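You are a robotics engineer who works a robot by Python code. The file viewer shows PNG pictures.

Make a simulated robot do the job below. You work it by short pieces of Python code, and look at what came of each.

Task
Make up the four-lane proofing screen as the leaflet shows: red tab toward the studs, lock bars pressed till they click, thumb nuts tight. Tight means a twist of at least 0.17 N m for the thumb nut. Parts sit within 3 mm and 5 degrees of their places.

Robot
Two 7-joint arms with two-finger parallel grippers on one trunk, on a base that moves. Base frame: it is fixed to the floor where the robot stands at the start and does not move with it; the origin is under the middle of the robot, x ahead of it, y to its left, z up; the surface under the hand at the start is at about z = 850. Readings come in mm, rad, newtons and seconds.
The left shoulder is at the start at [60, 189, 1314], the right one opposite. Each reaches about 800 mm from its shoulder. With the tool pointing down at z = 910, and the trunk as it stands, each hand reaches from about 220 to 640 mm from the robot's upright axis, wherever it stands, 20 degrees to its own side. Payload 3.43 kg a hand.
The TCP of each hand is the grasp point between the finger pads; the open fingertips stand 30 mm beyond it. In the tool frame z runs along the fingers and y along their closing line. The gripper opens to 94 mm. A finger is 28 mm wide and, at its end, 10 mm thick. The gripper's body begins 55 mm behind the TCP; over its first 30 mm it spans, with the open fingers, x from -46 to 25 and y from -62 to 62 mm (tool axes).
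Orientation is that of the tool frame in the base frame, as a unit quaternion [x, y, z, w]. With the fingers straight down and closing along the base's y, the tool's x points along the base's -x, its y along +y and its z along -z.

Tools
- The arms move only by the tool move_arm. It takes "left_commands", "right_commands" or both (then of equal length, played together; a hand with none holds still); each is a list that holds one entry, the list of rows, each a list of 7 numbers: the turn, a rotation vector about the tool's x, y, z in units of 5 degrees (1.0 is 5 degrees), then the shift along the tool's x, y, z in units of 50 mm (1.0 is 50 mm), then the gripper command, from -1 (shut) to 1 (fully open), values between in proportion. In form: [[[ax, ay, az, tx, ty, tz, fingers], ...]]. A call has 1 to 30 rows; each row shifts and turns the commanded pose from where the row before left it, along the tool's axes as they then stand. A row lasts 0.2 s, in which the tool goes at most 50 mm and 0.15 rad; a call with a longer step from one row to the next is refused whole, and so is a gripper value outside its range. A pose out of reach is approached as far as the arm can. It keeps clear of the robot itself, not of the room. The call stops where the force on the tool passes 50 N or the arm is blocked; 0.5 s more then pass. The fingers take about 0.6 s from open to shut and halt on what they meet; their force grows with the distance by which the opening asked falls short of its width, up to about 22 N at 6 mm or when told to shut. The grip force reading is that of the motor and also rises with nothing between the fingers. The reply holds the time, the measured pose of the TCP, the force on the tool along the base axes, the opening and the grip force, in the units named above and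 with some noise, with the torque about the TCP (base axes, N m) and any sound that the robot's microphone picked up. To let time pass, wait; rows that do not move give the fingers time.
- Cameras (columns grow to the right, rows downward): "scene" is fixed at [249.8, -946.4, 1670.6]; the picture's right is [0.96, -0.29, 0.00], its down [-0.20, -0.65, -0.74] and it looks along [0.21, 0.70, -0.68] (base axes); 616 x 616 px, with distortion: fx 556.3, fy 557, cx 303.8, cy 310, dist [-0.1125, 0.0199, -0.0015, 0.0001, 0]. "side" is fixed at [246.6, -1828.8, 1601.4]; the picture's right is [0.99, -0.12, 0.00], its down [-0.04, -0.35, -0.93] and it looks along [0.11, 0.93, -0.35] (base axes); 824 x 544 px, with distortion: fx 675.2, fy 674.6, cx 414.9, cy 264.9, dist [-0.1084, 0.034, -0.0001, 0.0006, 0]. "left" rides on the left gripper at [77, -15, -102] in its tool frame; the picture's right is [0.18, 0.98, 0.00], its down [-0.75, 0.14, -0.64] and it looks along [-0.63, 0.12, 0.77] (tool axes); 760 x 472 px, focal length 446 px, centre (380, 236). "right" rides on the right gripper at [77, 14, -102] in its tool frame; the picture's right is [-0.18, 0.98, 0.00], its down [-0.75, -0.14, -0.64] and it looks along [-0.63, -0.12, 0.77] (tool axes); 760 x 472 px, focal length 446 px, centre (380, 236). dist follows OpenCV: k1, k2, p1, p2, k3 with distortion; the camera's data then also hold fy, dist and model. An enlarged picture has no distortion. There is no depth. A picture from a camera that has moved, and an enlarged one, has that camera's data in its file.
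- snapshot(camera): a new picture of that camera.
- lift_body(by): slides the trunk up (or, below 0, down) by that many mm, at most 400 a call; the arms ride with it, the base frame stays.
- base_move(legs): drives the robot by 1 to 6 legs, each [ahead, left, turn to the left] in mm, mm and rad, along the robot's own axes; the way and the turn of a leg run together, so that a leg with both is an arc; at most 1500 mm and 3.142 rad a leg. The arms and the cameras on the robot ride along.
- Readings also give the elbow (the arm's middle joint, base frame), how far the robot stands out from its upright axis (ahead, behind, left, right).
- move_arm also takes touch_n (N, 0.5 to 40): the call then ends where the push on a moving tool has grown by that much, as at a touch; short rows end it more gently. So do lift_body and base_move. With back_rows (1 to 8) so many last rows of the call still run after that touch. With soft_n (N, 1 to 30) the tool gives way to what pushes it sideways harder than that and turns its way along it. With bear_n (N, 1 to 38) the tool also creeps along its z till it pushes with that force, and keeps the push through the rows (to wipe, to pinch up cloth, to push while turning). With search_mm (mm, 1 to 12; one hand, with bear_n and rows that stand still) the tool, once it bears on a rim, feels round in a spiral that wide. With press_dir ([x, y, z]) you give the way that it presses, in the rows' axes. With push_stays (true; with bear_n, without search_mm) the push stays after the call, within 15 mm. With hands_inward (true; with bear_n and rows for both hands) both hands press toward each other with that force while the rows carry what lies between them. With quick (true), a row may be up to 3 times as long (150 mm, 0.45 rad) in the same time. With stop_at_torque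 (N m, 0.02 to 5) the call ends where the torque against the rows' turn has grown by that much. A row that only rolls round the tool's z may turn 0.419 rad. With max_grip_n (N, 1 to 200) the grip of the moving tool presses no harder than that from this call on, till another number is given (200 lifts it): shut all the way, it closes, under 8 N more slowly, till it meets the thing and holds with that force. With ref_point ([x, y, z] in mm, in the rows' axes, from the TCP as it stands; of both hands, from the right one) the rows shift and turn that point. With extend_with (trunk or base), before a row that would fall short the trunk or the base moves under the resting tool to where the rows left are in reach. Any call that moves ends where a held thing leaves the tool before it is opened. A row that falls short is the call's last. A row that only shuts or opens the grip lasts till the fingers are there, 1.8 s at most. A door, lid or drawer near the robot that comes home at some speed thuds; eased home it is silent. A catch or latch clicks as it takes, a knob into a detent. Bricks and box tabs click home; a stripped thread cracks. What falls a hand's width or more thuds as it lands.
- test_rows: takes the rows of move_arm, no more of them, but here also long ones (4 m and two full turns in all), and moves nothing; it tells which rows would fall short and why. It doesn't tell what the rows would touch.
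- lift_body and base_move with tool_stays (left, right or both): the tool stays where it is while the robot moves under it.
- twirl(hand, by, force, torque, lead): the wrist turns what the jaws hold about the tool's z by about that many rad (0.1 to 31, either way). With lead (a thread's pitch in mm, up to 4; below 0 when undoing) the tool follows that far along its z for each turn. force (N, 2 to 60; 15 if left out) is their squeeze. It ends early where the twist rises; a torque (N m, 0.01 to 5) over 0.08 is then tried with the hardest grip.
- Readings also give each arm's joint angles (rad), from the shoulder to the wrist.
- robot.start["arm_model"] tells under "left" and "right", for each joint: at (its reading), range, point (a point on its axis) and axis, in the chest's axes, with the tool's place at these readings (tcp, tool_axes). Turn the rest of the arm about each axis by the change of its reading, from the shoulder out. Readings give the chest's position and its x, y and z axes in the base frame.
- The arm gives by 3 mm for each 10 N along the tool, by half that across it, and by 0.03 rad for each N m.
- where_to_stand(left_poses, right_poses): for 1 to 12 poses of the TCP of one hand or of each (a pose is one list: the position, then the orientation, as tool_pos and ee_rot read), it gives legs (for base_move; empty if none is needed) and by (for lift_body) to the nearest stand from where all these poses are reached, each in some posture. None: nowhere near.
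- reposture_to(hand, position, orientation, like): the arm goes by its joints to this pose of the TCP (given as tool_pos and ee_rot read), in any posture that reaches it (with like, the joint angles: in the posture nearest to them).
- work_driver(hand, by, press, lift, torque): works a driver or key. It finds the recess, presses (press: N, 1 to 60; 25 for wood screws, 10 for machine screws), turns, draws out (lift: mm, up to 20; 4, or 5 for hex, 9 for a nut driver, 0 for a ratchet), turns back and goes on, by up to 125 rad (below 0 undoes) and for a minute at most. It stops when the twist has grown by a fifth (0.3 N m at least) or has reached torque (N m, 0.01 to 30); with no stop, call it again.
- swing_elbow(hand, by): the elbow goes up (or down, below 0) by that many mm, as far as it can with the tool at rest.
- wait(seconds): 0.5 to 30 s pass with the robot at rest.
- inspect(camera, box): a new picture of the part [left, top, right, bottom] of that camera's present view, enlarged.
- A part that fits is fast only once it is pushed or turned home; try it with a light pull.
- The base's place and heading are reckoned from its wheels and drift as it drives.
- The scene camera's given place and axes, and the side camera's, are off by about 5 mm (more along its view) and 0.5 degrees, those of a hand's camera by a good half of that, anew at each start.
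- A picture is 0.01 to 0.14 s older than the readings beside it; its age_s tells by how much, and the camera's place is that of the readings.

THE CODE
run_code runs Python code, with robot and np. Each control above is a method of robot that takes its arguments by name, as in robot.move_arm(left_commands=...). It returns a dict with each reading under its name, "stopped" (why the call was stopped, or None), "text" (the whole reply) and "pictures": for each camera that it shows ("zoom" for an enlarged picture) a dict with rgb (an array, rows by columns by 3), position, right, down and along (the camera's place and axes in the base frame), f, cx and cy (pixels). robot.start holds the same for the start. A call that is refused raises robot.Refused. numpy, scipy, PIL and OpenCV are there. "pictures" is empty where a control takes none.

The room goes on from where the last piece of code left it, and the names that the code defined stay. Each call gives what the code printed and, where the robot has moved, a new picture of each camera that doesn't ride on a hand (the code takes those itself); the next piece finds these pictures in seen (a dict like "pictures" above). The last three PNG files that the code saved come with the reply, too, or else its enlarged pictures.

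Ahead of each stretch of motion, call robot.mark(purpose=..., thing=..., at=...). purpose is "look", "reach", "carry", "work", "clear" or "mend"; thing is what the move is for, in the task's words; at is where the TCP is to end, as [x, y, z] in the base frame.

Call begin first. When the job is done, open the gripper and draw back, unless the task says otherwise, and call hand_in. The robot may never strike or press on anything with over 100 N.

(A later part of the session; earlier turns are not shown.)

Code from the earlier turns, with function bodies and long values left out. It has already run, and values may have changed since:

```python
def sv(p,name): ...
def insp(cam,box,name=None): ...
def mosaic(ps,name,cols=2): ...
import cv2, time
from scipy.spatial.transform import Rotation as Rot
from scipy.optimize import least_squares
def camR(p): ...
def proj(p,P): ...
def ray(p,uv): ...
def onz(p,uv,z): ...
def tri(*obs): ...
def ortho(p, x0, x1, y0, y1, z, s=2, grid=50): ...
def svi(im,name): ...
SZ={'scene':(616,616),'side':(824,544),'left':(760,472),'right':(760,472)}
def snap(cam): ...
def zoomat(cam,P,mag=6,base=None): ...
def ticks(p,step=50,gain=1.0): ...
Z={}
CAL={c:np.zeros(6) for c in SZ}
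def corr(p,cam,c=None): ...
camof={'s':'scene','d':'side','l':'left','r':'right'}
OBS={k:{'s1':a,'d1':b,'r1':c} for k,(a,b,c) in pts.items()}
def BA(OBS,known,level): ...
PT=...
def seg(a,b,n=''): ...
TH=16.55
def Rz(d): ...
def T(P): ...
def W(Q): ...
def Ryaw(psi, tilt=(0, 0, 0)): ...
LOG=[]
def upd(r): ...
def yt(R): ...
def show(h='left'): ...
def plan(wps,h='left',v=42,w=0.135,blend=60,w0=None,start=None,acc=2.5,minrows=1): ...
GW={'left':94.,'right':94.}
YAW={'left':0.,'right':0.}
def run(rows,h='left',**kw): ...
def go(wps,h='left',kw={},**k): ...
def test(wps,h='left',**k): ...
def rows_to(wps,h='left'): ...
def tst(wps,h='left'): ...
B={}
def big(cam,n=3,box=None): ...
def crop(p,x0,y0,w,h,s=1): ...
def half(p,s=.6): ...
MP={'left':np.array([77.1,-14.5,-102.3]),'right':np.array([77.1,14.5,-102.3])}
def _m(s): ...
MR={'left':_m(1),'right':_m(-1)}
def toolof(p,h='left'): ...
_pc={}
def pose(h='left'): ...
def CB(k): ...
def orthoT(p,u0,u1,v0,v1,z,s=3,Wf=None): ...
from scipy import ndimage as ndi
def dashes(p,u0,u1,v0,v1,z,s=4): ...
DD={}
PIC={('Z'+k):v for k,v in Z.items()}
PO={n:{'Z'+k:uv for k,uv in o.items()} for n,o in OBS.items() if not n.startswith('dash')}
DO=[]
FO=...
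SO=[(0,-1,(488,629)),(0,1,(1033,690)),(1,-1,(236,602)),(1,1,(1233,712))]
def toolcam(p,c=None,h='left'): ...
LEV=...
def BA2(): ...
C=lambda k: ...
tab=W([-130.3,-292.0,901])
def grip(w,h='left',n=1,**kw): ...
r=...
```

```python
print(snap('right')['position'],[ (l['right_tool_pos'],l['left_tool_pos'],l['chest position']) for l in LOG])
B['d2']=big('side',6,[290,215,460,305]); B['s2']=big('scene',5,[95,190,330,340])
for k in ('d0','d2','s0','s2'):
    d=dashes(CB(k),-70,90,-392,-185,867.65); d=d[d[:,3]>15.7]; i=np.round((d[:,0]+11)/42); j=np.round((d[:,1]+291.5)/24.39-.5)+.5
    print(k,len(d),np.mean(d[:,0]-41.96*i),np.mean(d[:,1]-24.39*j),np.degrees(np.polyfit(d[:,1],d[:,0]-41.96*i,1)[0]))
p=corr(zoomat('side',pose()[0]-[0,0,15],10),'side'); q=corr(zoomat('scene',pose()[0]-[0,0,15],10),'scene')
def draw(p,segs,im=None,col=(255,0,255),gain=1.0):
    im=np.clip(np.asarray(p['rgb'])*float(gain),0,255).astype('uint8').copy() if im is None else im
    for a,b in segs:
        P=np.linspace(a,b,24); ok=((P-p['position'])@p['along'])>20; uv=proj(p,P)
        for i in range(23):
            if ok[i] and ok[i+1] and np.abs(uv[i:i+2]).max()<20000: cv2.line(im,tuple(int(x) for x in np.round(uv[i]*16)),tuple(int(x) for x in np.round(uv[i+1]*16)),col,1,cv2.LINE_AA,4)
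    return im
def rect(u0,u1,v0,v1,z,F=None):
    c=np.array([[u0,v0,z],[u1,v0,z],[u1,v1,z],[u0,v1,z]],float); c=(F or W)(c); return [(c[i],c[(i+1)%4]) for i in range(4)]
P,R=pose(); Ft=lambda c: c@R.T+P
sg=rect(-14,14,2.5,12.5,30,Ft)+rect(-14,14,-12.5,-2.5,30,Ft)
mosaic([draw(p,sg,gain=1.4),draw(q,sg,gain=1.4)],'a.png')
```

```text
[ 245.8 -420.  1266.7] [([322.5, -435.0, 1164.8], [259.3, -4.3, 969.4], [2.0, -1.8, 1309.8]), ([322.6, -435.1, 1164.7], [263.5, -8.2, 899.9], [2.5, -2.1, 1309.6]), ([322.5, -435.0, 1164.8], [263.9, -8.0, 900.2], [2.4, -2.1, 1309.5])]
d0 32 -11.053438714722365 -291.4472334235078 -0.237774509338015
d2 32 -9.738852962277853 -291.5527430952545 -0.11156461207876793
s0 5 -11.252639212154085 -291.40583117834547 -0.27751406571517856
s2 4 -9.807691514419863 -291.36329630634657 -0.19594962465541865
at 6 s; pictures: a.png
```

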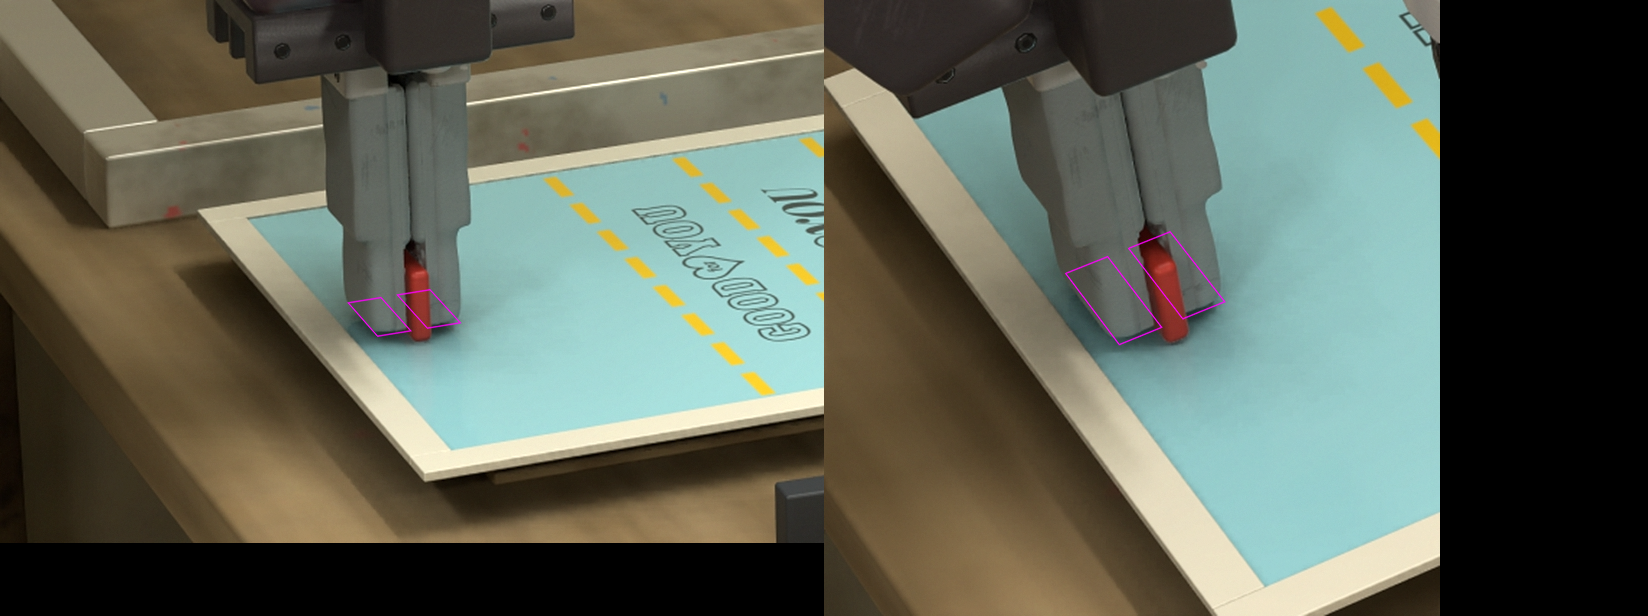

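```python
def mark(pu,th,at): robot.mark(purpose=pu,thing=th,at=[float(round(x,1)) for x in at])
mark('carry','screen panel',W([117.6,-4.8,886]))
P,R=pose()
r=go([(P+[0,0,60],TH-90,0)],v=22)
def panel_fit(p,x0,free=(0,1,2,3,4,5),s=4):
    # x: base x,y,z, yaw, pitch, roll of the panel (its +x points away from the tab)
    x=np.array(x0,float); Fp=lambda x:(lambda c: np.asarray(c,float)@Rot.from_euler('ZYX',x[3:],degrees=True).as_matrix().T+x[:3])
    for it in range(2):
        im=orthoT(p,-62,104,-104,104,0,s,Fp(x)).astype(float); m=(im[...,0]-im[...,2])/(im[...,1]+10); lab,n=ndi.label(m>.36); O=[]
        for i in range(1,n+1):
            yy,xx=np.nonzero(lab==i)
            if 45*s*s<len(yy)<95*s*s and 15.6<xx.std()*12**.5/s<19:
                u,v=104-yy.mean()/s,104-xx.mean()/s
                O.append((np.round(u/42)*42,(np.round(v/24.41-.5)+.5)*24.41,0,*proj(p,Fp(x)([u,v,0]))))
        O=np.array(O); free=list(free)
        def f(y):
            z=x.copy(); z[free]=y; return (proj(p,Fp(z)(O[:,:3]))-O[:,3:]).ravel()
        sol=least_squares(f,x[free],loss='cauchy',f_scale=.5); x[free]=sol.x
    return x,len(O),float(np.median(np.abs(sol.fun)))
x2=panel_fit(CB('l2'),[*W([-10,-291.5,867]),TH,0,0]); print(x2,T(x2[0][:3]))
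B['l3']=big('left'); x3=panel_fit(CB('l3'),[*W([-10,-291.5,925]),TH,0,0]); print(x3,T(x3[0][:3]))
for k,x in (('l2',x2),('l3',x3)):
    P,R=toolof(B[k]); print(R.T@(x[0][:3]-P),x[0][3]-yt(R)[0])
sv(insp('side',[290,200,470,320]),'a.png')
```

```text
pos [264.04  -9.11 959.47] T [-129.37 -292.64  959.47] yaw -73.53 tilt [0.12 0.13] w 5.1 gf 21.5 F [-0.5, -0.9, -0.1] M [-0.04, 0.06, 0.02] stop None t 8.3
  rows 6 err [-0.34 -1.55 -0.69]
(array([379.25,  25.49, 865.68,  16.59,   0.02,   0.06]), 12, 0.18634371373099157) [  -9.08 -292.29  865.68]
(array([378.67,  23.84, 924.55,  16.51,   0.3 ,   0.19]), 12, 0.14482850657586255) [ -10.11 -293.7   924.55]
[ -1.   119.45  34.72] 90.08185253179496
[ -1.   119.32  34.73] 90.03297091661659
at 8 s; pictures: scene, side, a.png
```

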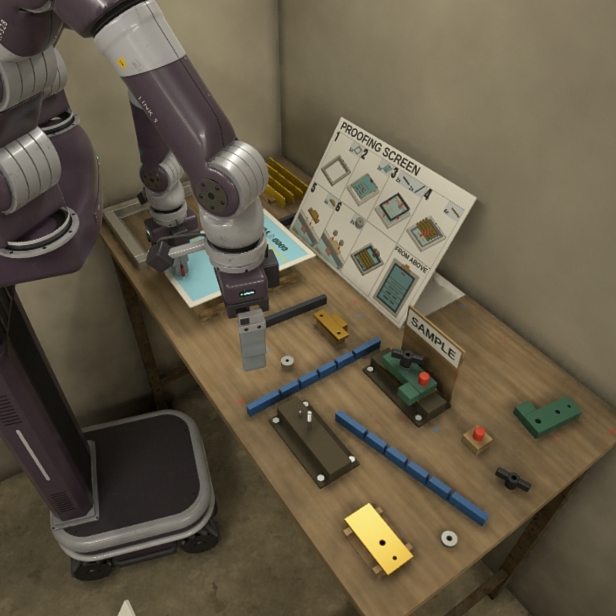

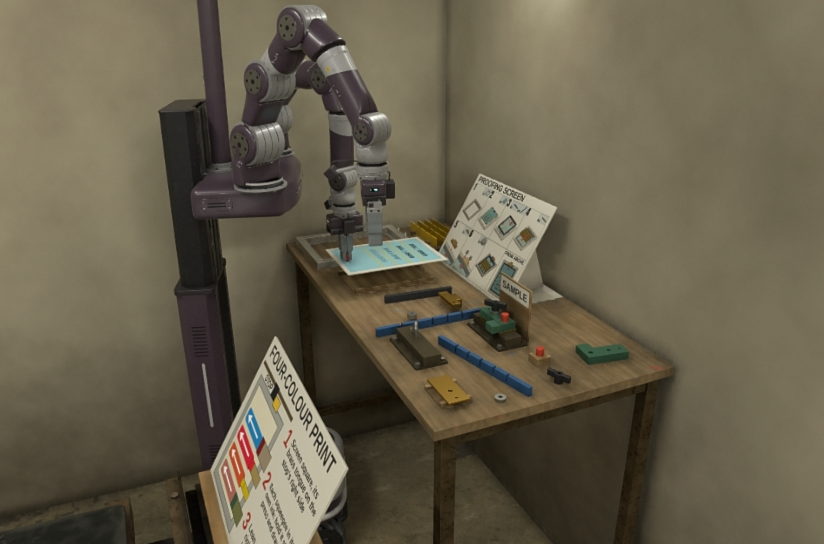

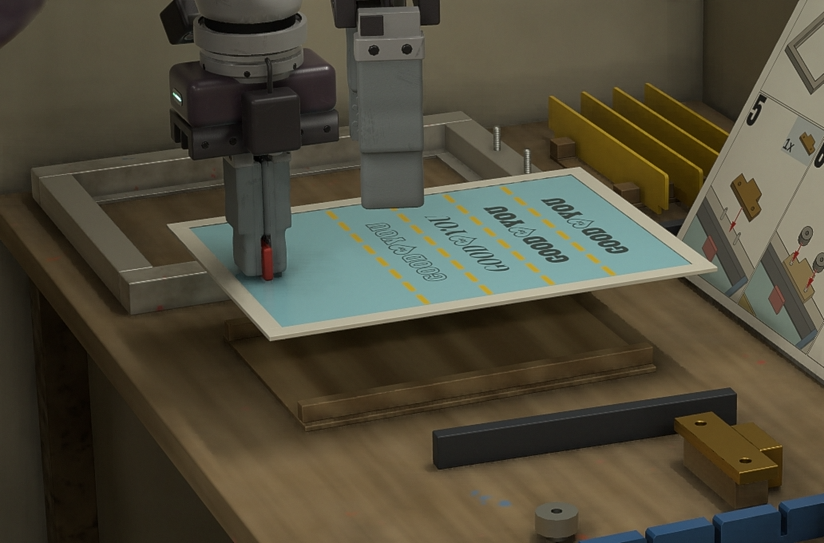

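```python
PH=np.array([-1.0,119.3,34.7])
def ptcp(cT,th):
    psi=TH+th-90.03; return (W(cT)-Ryaw(psi)@PH,psi,0)
wps=[]
for s in np.linspace(0,1,13)[1:]:
    wps.append(ptcp([-10-14*np.sin(np.pi*s)+7*s,-293.7+(283)*s**1.15,925-8*s],180.15*s))
wps+= [ptcp([-1.3,-4.8,905],180.15),ptcp([-1.3,-4.8,882],180.15)]
test(wps,w=.146,v=36,acc=3)
rows,Q=plan(wps,w=.146,v=36,acc=3); print(T(Q[-6:,:3]),Q[-6:,3])
if 'every row' in robot.test_rows(left_commands=[rows])['text']:
    r=go(wps,w=.146,v=36,acc=3)
    B['l4']=big('left'); x4=panel_fit(CB('l4'),[*W([-1.3,-4.8,882]),TH+180,0,0]); print(x4,T(x4[0][:3]))
    svi(ticks(half(B['l4'])),'a.png')
    B['d4']=big('side',6,[285,205,445,296]); B['s4']=big('scene',5,[95,165,290,290])
    svi(ticks(B['d4'],gain=1.3),'b.png'); svi(ticks(B['s4'],gain=1.3),'c.png')
```

```text
26 every row is in reach
[[101.31 -91.54 952.64]
 [108.53 -60.98 952.27]
 [113.66 -29.58 951.66]
 [117.69  -6.62 940.04]
 [118.    -5.55 922.55]
 [118.    -5.55 916.7 ]] [ 85.61  93.77 101.93 106.67 106.67 106.67]
pos [417.95 339.02 916.97] T [117.33  -2.77 916.97] yaw 107.00 tilt [ 0.07 -0.03] w 5.1 gf 21.7 F [0.2, -0.3, 0.3] M [0.03, -0.05, 0.04] stop None t 14.6
  rows 26 err [-1.43  2.47  0.27]
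(array([303.49, 305.09, 881.86, 197.  ,   0.34,  -0.04]), 12, 0.10607823852234333) [ -2.05  -2.7  881.86]
at 15 s; pictures: scene, side, a.png, b.png, c.png
```

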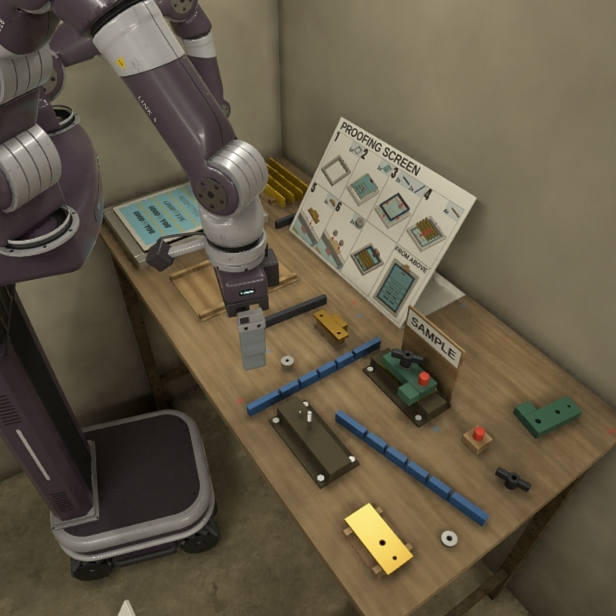

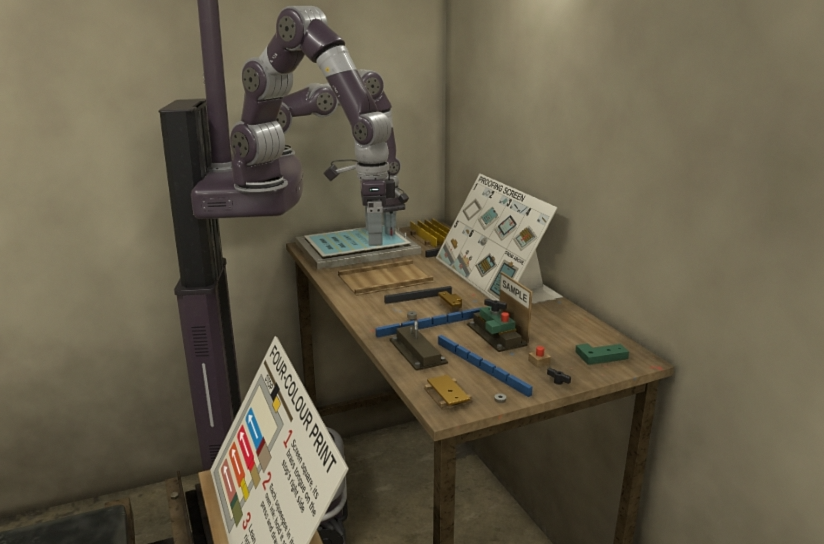

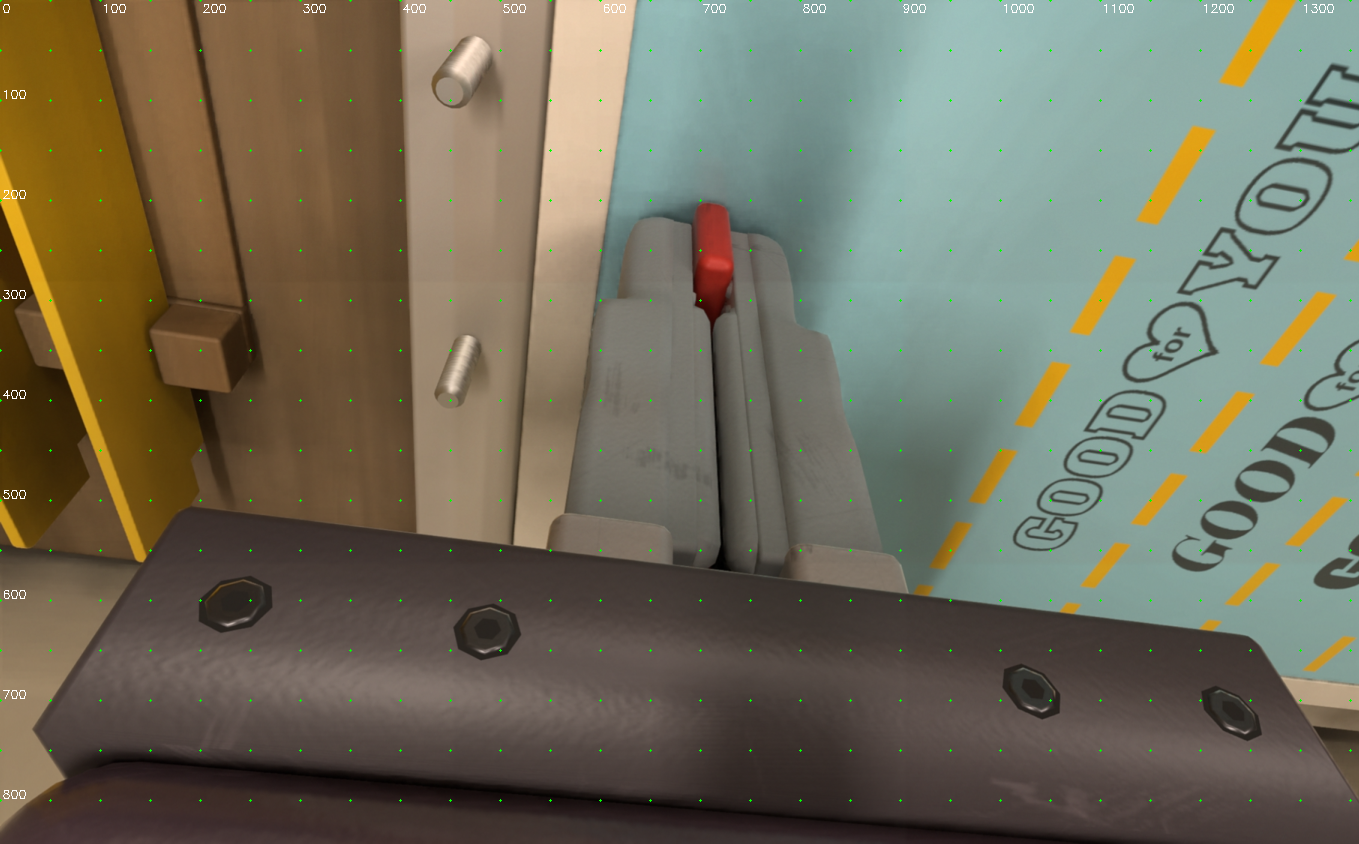

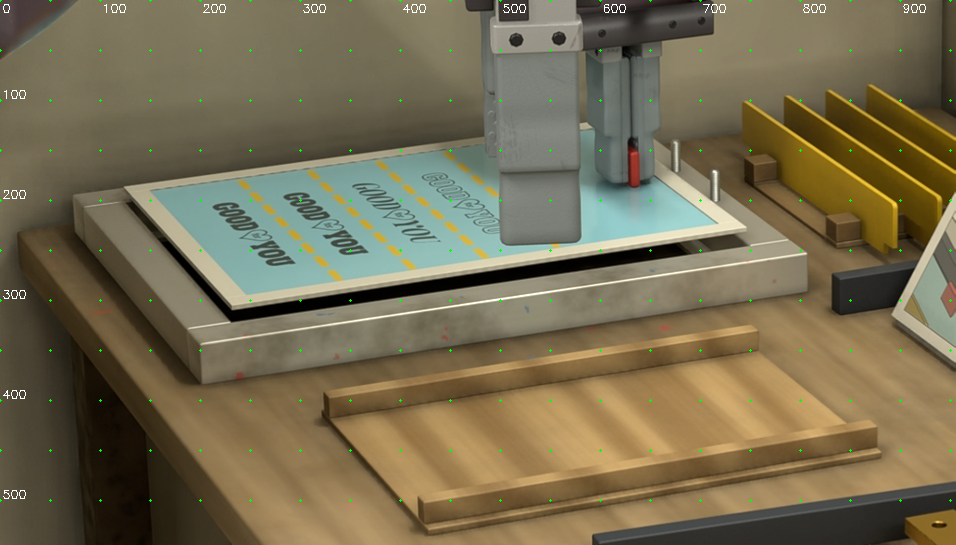

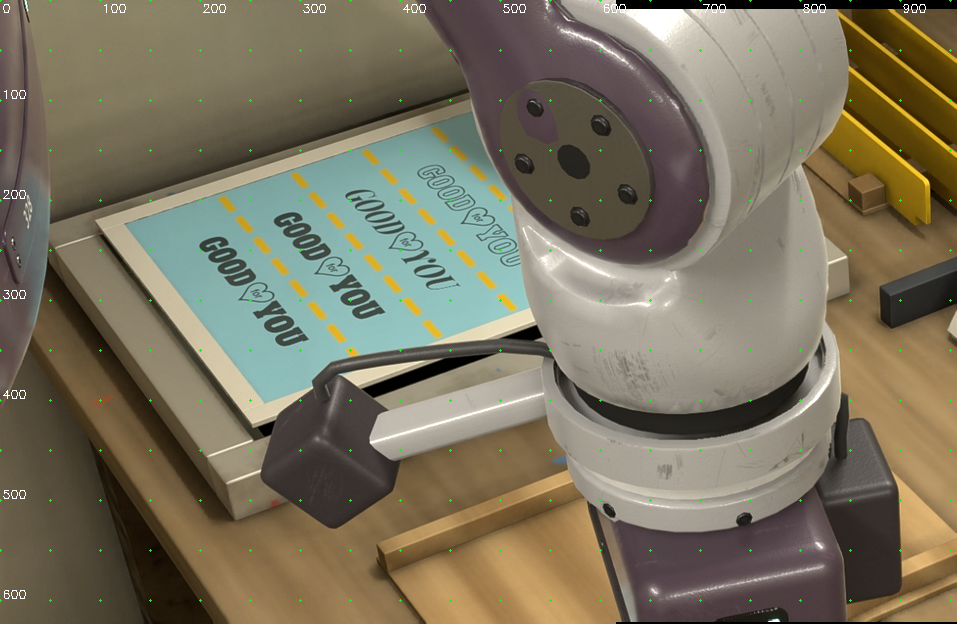

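```python
def profile(p,a,b,rng=15,n=60):
    uv=proj(p,np.linspace(a,b,n)); d=uv[-1]-uv[0]; d/=np.linalg.norm(d); nn=np.array([-d[1],d[0]]); t=np.arange(-rng,rng+.01,.5)
    G=(uv[:,None,:]+t[None,:,None]*nn).astype('float32'); H,Wd=p['rgb'].shape[:2]
    ok=(G[...,0].min(1)>1)&(G[...,0].max(1)<Wd-2)&(G[...,1].min(1)>1)&(G[...,1].max(1)<H-2)
    if '_bl' not in p: p['_bl']=cv2.GaussianBlur(np.asarray(p['rgb']).astype('float32'),(0,0),.8)
    return cv2.remap(p['_bl'],G[...,0],G[...,1],cv2.INTER_LINEAR)[ok],uv[ok],nn,t
def edge(p,a,b,rng=15,n=60,fn=None):
    I,uv,nn,t=profile(p,a,b,rng,n)
    if len(uv)<5: return None
    I=np.log(I+12) if fn is None else fn(I)[...,None]
    g=np.linalg.norm(ndi.gaussian_filter1d(I,1.5,axis=1,order=1),axis=2); g=g/(g.max(1,keepdims=True)+.3*np.median(g.max(1)))
    m=len(uv); s=(uv-uv[0])@np.array([nn[1],-nn[0]]); s=s/s[-1]; K=len(t)
    i0,i1=np.meshgrid(np.arange(K),np.arange(K),indexing='ij'); idx=np.round(i0[...,None]*(1-s)+i1[...,None]*s).astype(int)
    sc=g[np.arange(m),idx].sum(-1); bi=np.unravel_index(sc.argmax(),sc.shape); id0=idx[bi]; out=[]
    for k in range(m):
        lo,hi=max(1,id0[k]-3),min(K-1,id0[k]+4); j=lo+g[k,lo:hi].argmax()
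        if g[k,j]>=g[k,j-1] and g[k,j]>=g[k,j+1] and g[k,j]>.2:
            dd=(g[k,j-1]-g[k,j+1])/(2*(g[k,j-1]-2*g[k,j]+g[k,j+1])-1e-12); out.append(uv[k]+nn*(t[j]+dd*.5))
    return np.array(out) if len(out)>3 else None
def backz(p,uv,z): return np.array([onz(p,q,z) for q in uv])
def eT(p,a,b,rng=15,name='',fn=None,Wf=None,Tf=None):
    Wf=Wf or W; Tf=Tf or T
    e=edge(p,Wf(a),Wf(b),rng,fn=fn)
    if e is None: print(name,'none'); return
    Q=Tf(backz(p,e,Wf(a)[2])); k=0 if abs(a[0]-b[0])>abs(a[1]-b[1]) else 1
    c=np.polyfit(Q[:,k],Q[:,1-k],1); print(name,'n',len(e),'at %s=%.1f %s=%.2f ang %.2f sd %.2f'%('uv'[k],Q[:,k].mean(),'uv'[1-k],Q[:,1-k].mean(),np.degrees(c[0])*(1 if k==0 else -1),np.std(Q[:,1-k]-np.polyval(c,Q[:,k])))); return e
p=CB('l4')
eT(p,[172.7,-50,872.7],[172.7,90,872.7],20,'far outer')
eT(p,[-60,130,872.7],[-35,130,872.7],12,'left outer')
eT(p,[147,-45,882.7],[147,80,882.7],12,'panel far')
eT(p,[-50,107,881.6],[-20,107,881.6],12,'panel left')
c1=crop(p,700,40,160,160,4); c2=crop(p,690,540,160,160,4); c3=crop(p,2106,1090,160,160,4)
mosaic([ticks(c1),ticks(c2),ticks(c3)],'a.png',3)
for k in ('d4','s4'):
    x=panel_fit(CB(k),x4[0],free=(0,1,3)); print(k,x,T(x[0][:3]))
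for k in ('l0',):
    p=CB(k)
    eT(p,[172.7,-100,872.7],[172.7,125,872.7],8,'far outer');eT(p,[148.7,-100,872.7],[148.7,100,872.7],8,'far inner')
    eT(p,[-20,130,872.7],[165,130,872.7],8,'left outer');eT(p,[-20,106,872.7],[140,106,872.7],4,'left inner')
    eT(p,[-50,-139.6,872.7],[40,-139.6,872.7],8,'right outer');eT(p,[-50,-115.6,872.7],[40,-115.6,872.7],8,'right inner')
mosaic([draw(CB(k),rect(-175.3,172.7,-139.8,130.2,872.7)+rect(-151.3,148.7,-115.8,106.2,872.7),gain=1.3) for k in('d4','s4')],'b.png',1)
```

```text
far outer n 55 at v=26.1 u=173.47 ang 0.06 sd 0.01
left outer n 40 at u=-46.3 v=128.99 ang -9.63 sd 0.26
panel far n 59 at v=16.5 u=147.35 ang 0.33 sd 0.02
panel left n 36 at u=-33.9 v=107.34 ang -8.83 sd 0.29
d4 (array([303.54, 305.07, 881.86, 197.02,   0.34,  -0.04]), 28, 0.055360778126868126) [ -2.01  -2.73 881.86]
s4 (array([303.37, 304.76, 881.86, 197.  ,   0.34,  -0.04]), 27, 0.08876084923409167) [ -2.26  -2.98 881.86]
far outer n 59 at v=12.2 u=173.10 ang 0.17 sd 0.11
far inner n 60 at v=-0.0 u=148.70 ang 0.19 sd 0.05
left outer n 60 at u=72.5 v=130.28 ang 0.12 sd 0.09
left inner n 60 at u=60.0 v=105.60 ang 0.02 sd 0.07
right outer n 60 at u=-5.0 v=-139.59 ang 0.13 sd 0.03
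right inner n 59 at u=-4.2 v=-115.74 ang 0.14 sd 0.02
at 15 s; pictures: a.png, b.png
```

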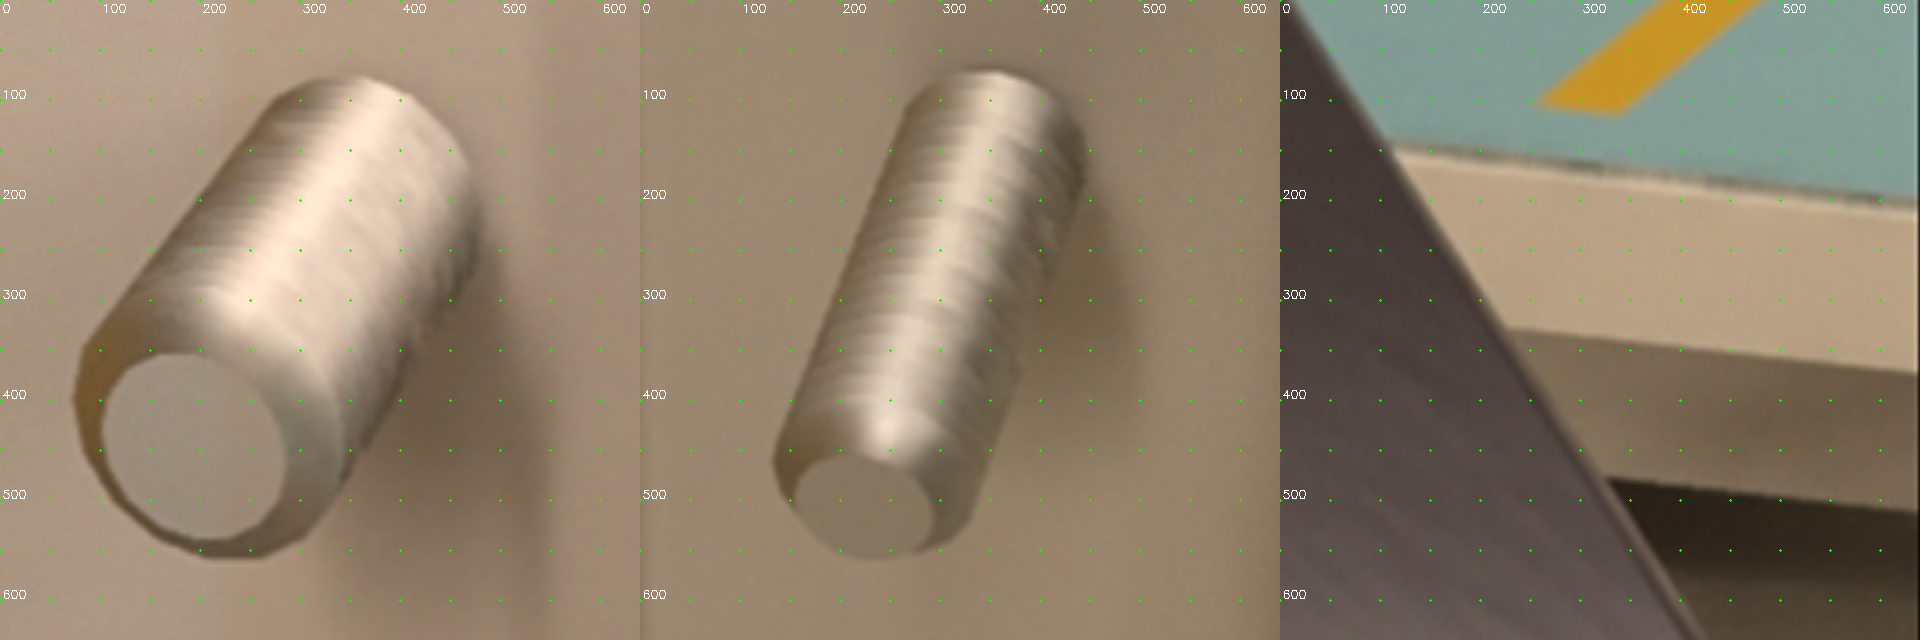

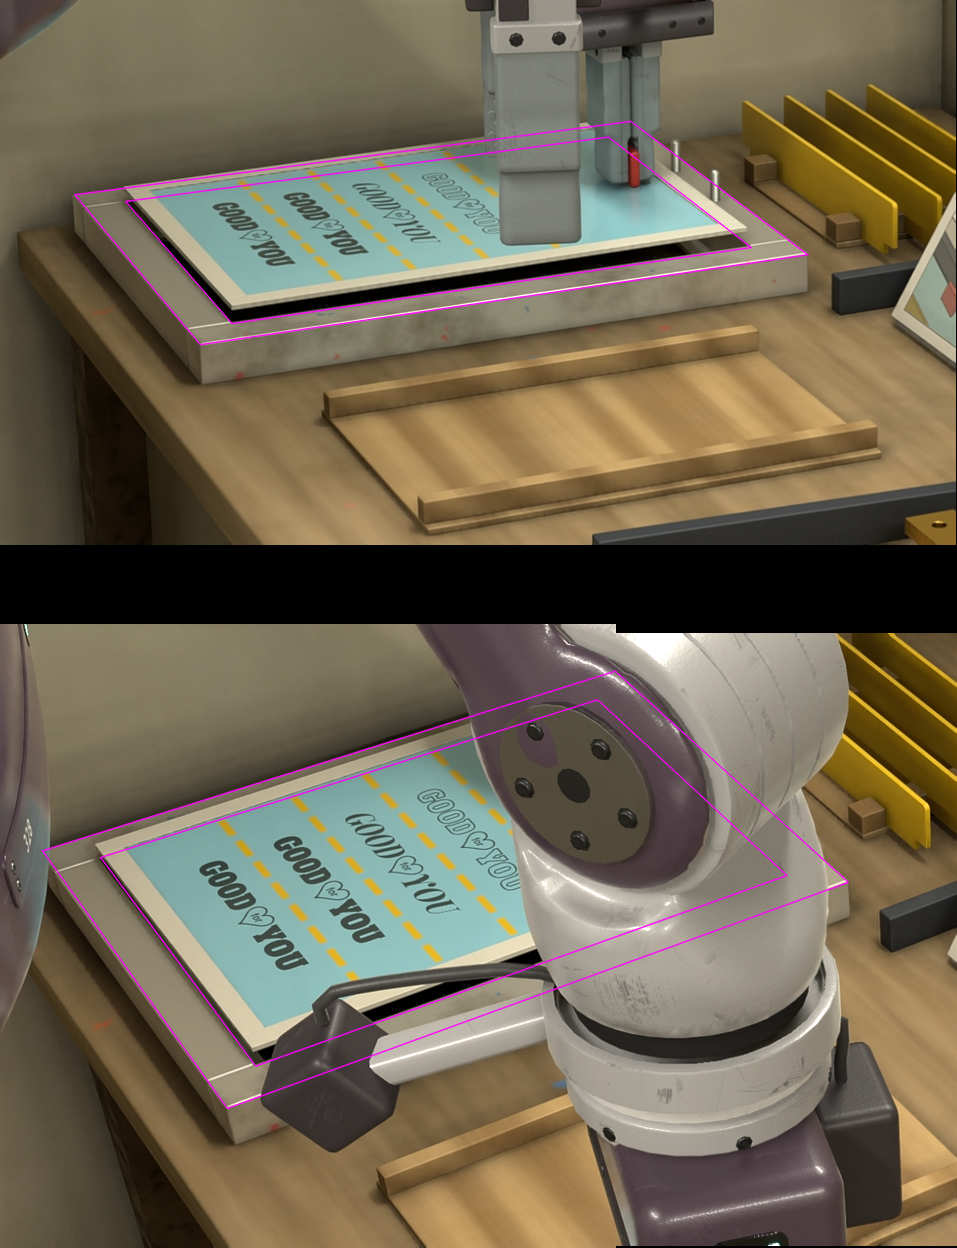

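```python
for z in (891.5,892.5):
    a,b=T(onz(c1,(193,447),z)),T(onz(c2,(224,508),z)); print(a,b,(a+b)/2,np.linalg.norm(a-b))
print(T(onz(c3,(500,497),872.7)),T(onz(c3,(500,359),881.6)))
def rel(d=(0,0,0),rot=(0,0,0),about=None,n=2,h='left',w=None,quiet=False,**kw):
    """shift d (base axes) and turn rot (deg, base axes) about a point, in n rows"""
    p,R=pose(h); c=p if about is None else np.array(about,float); rows=[]; p0,R0_=p.copy(),R.copy(); w0=GW[h]; w=w0 if w is None else w
    for s in np.arange(1,n+1)/n:
        dR=Rot.from_rotvec(np.radians(rot)*s).as_matrix(); p2=c+dR@(p0-c)+np.array(d)*s; R2=dR@R0_
        rows.append([float(x) for x in np.r_[np.degrees(Rot.from_matrix(R.T@R2).as_rotvec())/5,R.T@(p2-p)/50,np.clip((w0+(w-w0)*s)/47-1,-1,1)]]); p,R=p2,R2
    r=run(rows,h,**kw); YAW[h]+=rot[2]
    if not quiet: show(h); print('  err',pose(h)[0]-p)
    for k in r:
        if 'sound' in k or 'heard' in k: print(k,r[k])
    return r
dW=lambda d: Rz(TH)@np.array(d,float)
r=rel(dW([0.9,-2.1,-3.5]),Rz(TH)@[0,.3,0]+[0,0,-.33],x4[0][:3])
def lbig(box=None,n=3): return corr(big('left',n,box),'left')
p=lbig([253,0,760,400]); x5=panel_fit(p,x4[0]+[1,-2,-3.5,-.3,-.3,0]); print(x5,T(x5[0][:3]))
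eT(p,[172.7,-50,872.7],[172.7,90,872.7],20,'far outer')
q=corr(big('side',6,[285,205,422,296]),'side'); x=panel_fit(q,x5[0],free=(0,1,3)); print(x,T(x[0][:3]))
sv(q,'a.png')
```

```text
[161.36 -32.95 891.5 ] [161.26  27.71 891.5 ] [161.31  -2.62 891.5 ] 60.66356541769415
[161.14 -33.32 892.5 ] [161.04  26.85 892.5 ] [161.09  -3.23 892.5 ] 60.1730741149286
[-135.56  130.88  872.7 ] [-109.9   106.87  881.6 ]
pos [420.18 335.7  912.7 ] T [118.52  -6.6  912.7 ] yaw 106.46 tilt [-0.41  0.15] w 5.1 gf 21.9 F [0.5, -0.6, -1.0] M [0.06, -0.09, 0.01] stop None t 15.4
  err [ 0.4  -0.96 -0.15]
(array([305.27, 302.58, 878.21, 196.48,   0.03,   0.37]), 12, 0.20173198440710394) [ -1.07  -5.61 878.21]
far outer none
(array([304.87, 302.73, 878.21, 196.58,   0.03,   0.37]), 28, 0.03494899594439005) [ -1.4   -5.35 878.21]
at 15 s; pictures: scene, side, a.png
```

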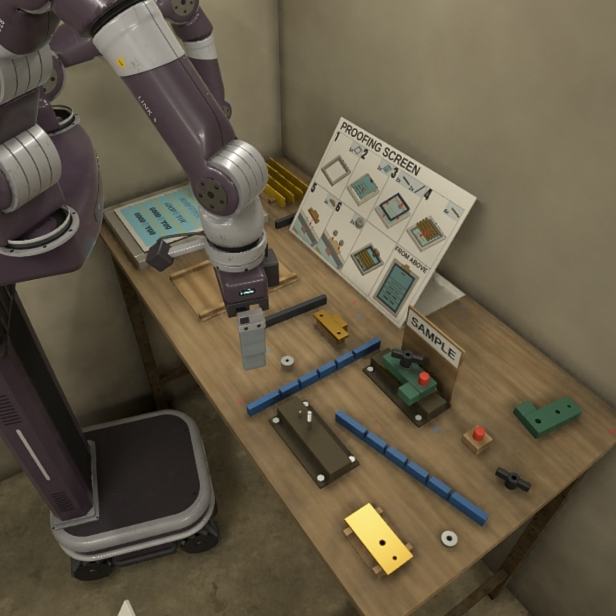

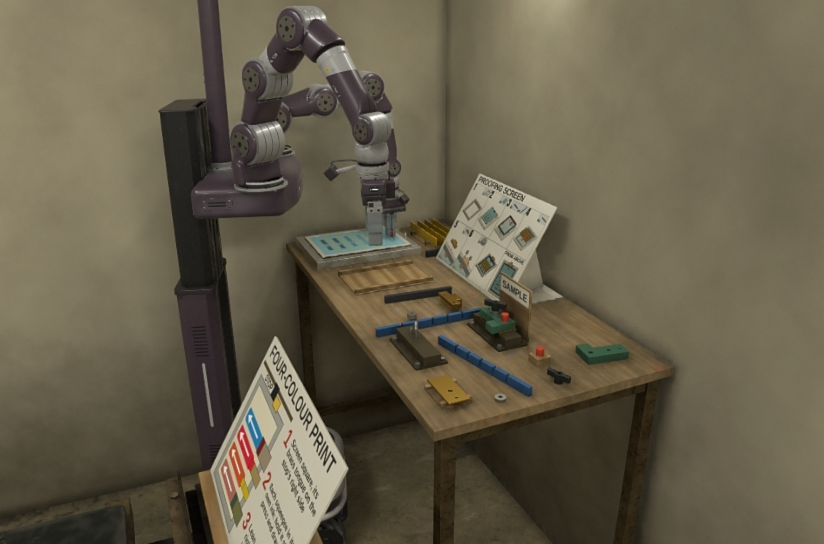

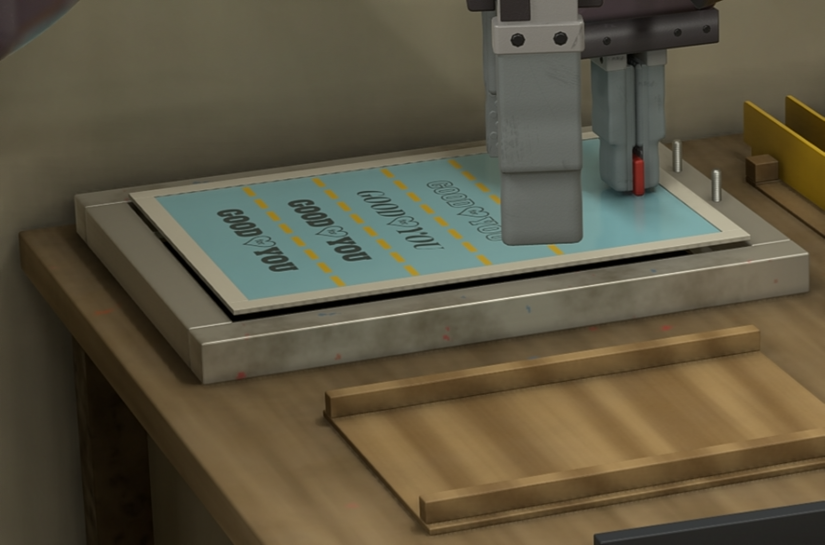

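```python
r=rel(dW([0,0.6,-1.5]),[0,0,.05],n=1)
p=lbig([0,0,760,400]); x5=panel_fit(p,x5[0]+[0,.6,-1.5,0,0,0]); print(x5,T(x5[0][:3]))
eT(p,[172.7,-50,872.7],[172.7,90,872.7],20,'far outer')
t=T(x5[0][:3])
if abs(t[0]+1.2)<.7 and abs(t[1]+4.5)<.7 and abs(x5[0][3]-196.67)<.2:
    r=rel([0,0,-24],n=8,touch_n=3); print(r['text'])
    p=lbig([0,0,760,400]); x6=panel_fit(p,[*(pose()[0]+pose()[1]@PH),196.6,0,0]); print(x6,T(x6[0][:3]))
sv(insp('side',[285,205,422,296]),'a.png'); sv(half(p),'b.png')
```

```text
pos [418.4  336.18 911.07] T [116.95  -5.62 911.07] yaw 106.51 tilt [-0.23  0.55] w 5.1 gf 21.7 F [-0.1, 0.1, -0.7] M [0.01, -0.08, -0.02] stop None t 15.8
  err [-1.61 -0.09 -0.13]
(array([303.32, 303.07, 877.36, 196.53,  -0.33,   0.11]), 12, 0.09162719218051052) [ -2.79  -4.58 877.36]
far outer n 52 at v=17.6 u=172.42 ang 0.07 sd 0.01
at 16 s; pictures: scene, side, a.png, b.png
```

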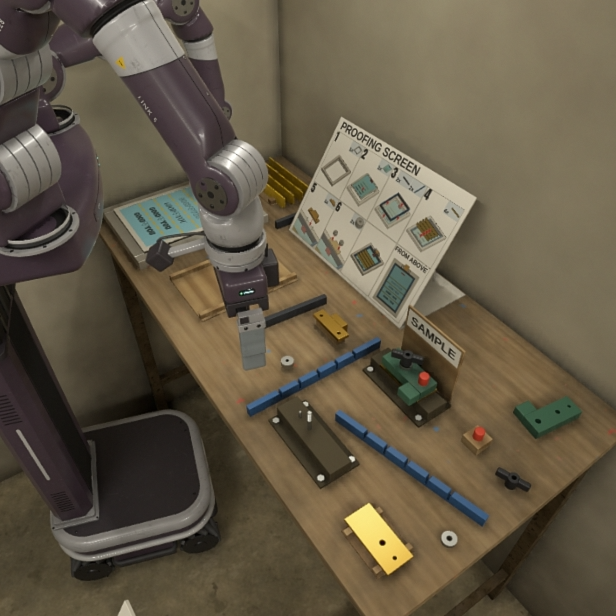

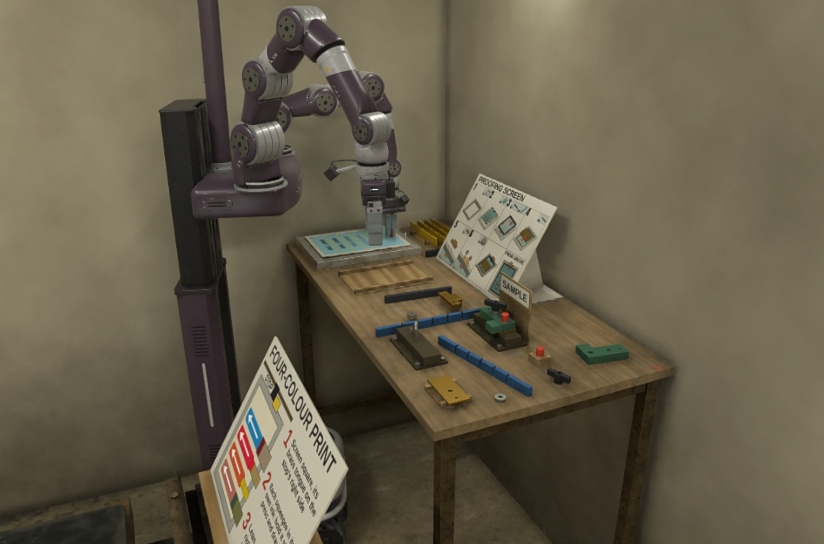

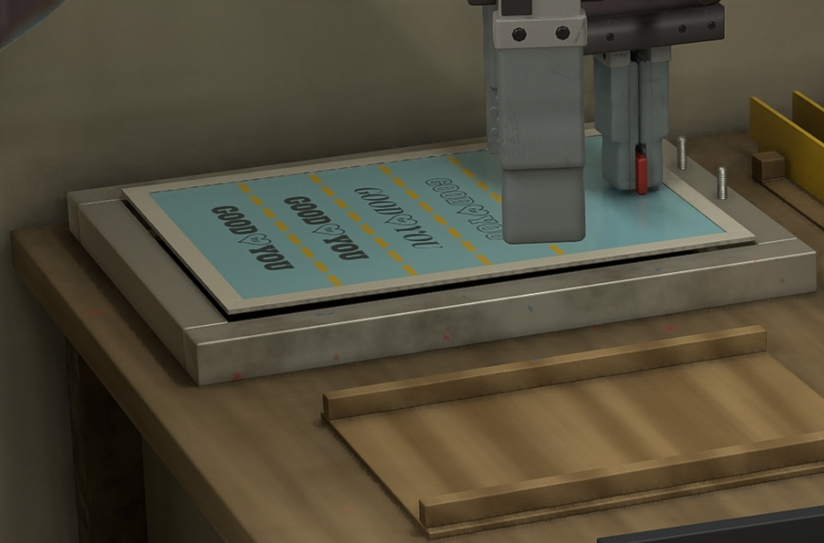

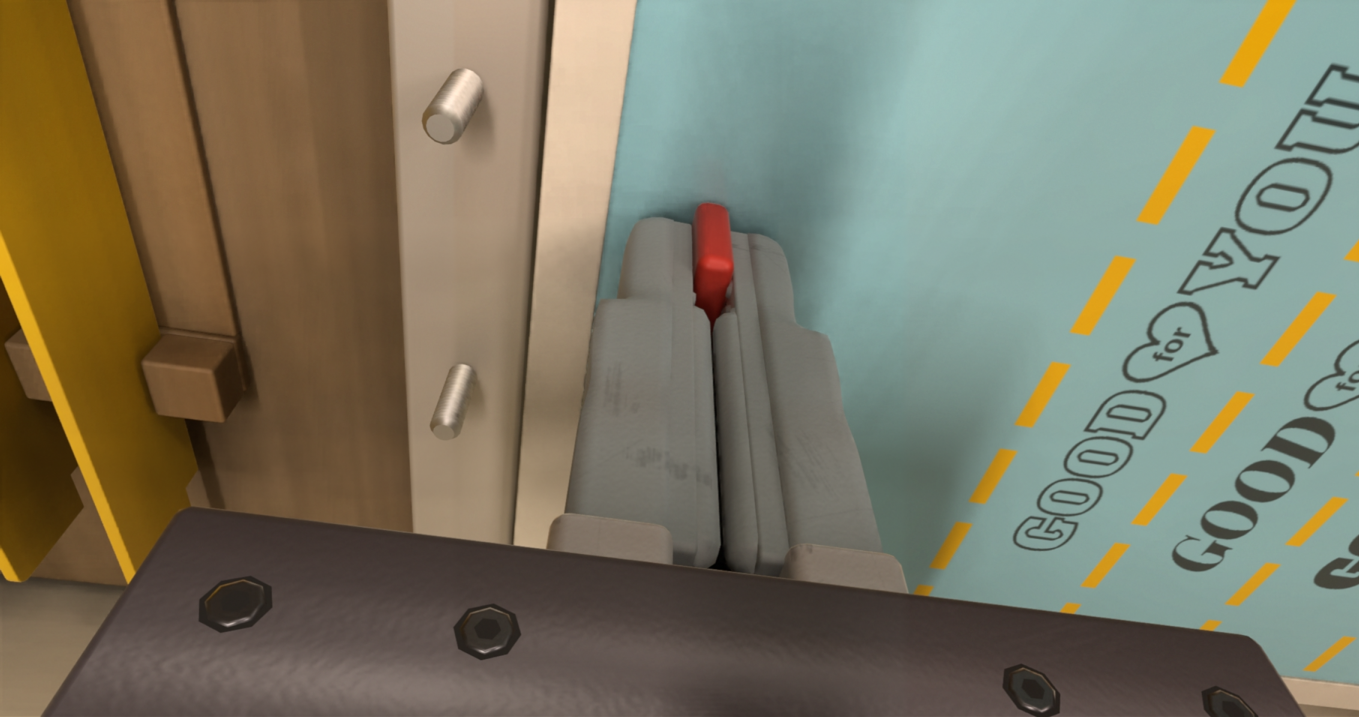

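```python
AM=robot.start['arm_model']
def fk(q,st,h='left'):
    am=AM[h]; R=np.eye(3); t=np.zeros(3); pts=[]
    for a0,pt,ax,a in zip(am['at'],am['point'],am['axis'],q):
        pts.append(R@np.array(pt)+t)
        Rj=Rot.from_rotvec(np.array(ax)/np.linalg.norm(ax)*(a-a0)).as_matrix(); t=t+R@(np.array(pt)-Rj@np.array(pt)); R=R@Rj
    Rc=np.array(st['chest axes']).T; c=np.array(st['chest position'])
    return c+Rc@(R@np.array(am['tcp'])+t),Rc@R@np.array(am['tool_axes']).T,np.array(pts)@Rc.T+c
for i,l in enumerate(LOG):
    P,R,_=fk(l['left_joint angles'],l); pc=_pc.get(('left',i+1))
    print(l['left_joint angles'],l['chest position'],l['chest axes'][2]); print('   fk',P,'%.2f'%yt(R)[0],yt(R)[1][:2],'read',l['left_tool_pos'],yt(Rot.from_quat(l['left_ee_rot']).as_matrix())[1][:2],'cam',pc[0],'%.2f'%yt(pc[1])[0],yt(pc[1])[1][:2])
eT(p,[148.6,-45,872.7],[148.6,-10,872.7],4,'far inner')
q=corr(big('side',6,[285,205,422,296]),'side'); x=panel_fit(q,x5[0],free=(0,1,3)); print(x,T(x[0][:3]))
```

```text
[-0.766, 0.457, 0.948, 1.703, 0.091, 0.033, -0.606] [2.0, -1.8, 1309.8] [0.001, -0.0014, 1.0]
   fk [259.48  -4.29 970.48] -73.40 [-0.09  0.1 ] read [259.3, -4.3, 969.4] [0.04 0.25] cam [259.31  -4.45 970.5 ] -73.39 [-0.06  0.13]
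[-0.768, 0.663, 1.051, 1.442, 0.133, -0.014, -0.648] [2.5, -2.1, 1309.6] [0.0011, -0.0015, 1.0]
   fk [263.34  -7.15 902.15] -73.51 [ 0.17 -0.04] read [263.5, -8.2, 899.9] [ 0.09 -0.07] cam [264.02  -7.81 899.81] -73.50 [ 0.06 -0.13]
[-0.766, 0.663, 1.045, 1.445, 0.134, -0.014, -0.649] [2.4, -2.1, 1309.5] [0.0011, -0.0014, 1.0]
   fk [264.91  -8.01 903.06] -73.40 [ 0.04 -0.16] read [263.9, -8.0, 900.2] [ 0.09 -0.07] cam [264.38  -7.55 900.16] -73.49 [ 0.08 -0.09]
[-0.768, 0.586, 0.799, 1.766, 0.148, -0.009, -0.661] [2.4, -2.1, 1309.5] [0.0011, -0.0015, 1.0]
   fk [264.4   -8.48 961.55] -73.40 [ 0.14 -0.02] read [264.6, -8.4, 960.3] [0.16 0.02] cam [264.04  -9.11 959.47] -73.53 [0.12 0.13]
[0.398, 1.319, -0.183, 1.857, 0.009, 0.147, 1.461] [2.4, 0.5, 1309.2] [0.0016, -0.0001, 1.0]
   fk [417.93 339.22 916.77] 107.02 [-0.04 -0.08] read [417.9, 338.6, 916.1] [0. 0.] cam [417.95 339.02 916.97] 107.00 [ 0.07 -0.03]
[0.393, 1.332, -0.182, 1.841, 0.052, 0.152, 1.415] [2.5, 0.5, 1309.2] [0.0017, -0.0001, 1.0]
   fk [420.11 336.55 912.65] 106.54 [-0.45 -0.07] read [419.9, 334.4, 910.9] [-0.44  0.18] cam [420.18 335.7  912.7 ] 106.46 [-0.41  0.15]
[0.391, 1.337, -0.183, 1.836, 0.014, 0.161, 1.454] [2.4, 0.5, 1309.2] [0.0016, -0.0001, 1.0]
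   fk [418.88 336.47 911.37] 106.50 [-0.33  0.49] read [419.2, 336.0, 910.0] [-0.32  0.53] cam [418.4  336.18 911.07] 106.51 [-0.23  0.55]
far inner n 60 at v=-27.5 u=148.35 ang 0.09 sd 0.01
(array([304.24, 304.86, 877.36, 196.53,  -0.33,   0.11]), 28, 0.07567280042580649) [ -1.4   -3.13 877.36]
at 16 s; pictures: 256_zoom.png, 257_zoom.png, 258_zoom.png
```

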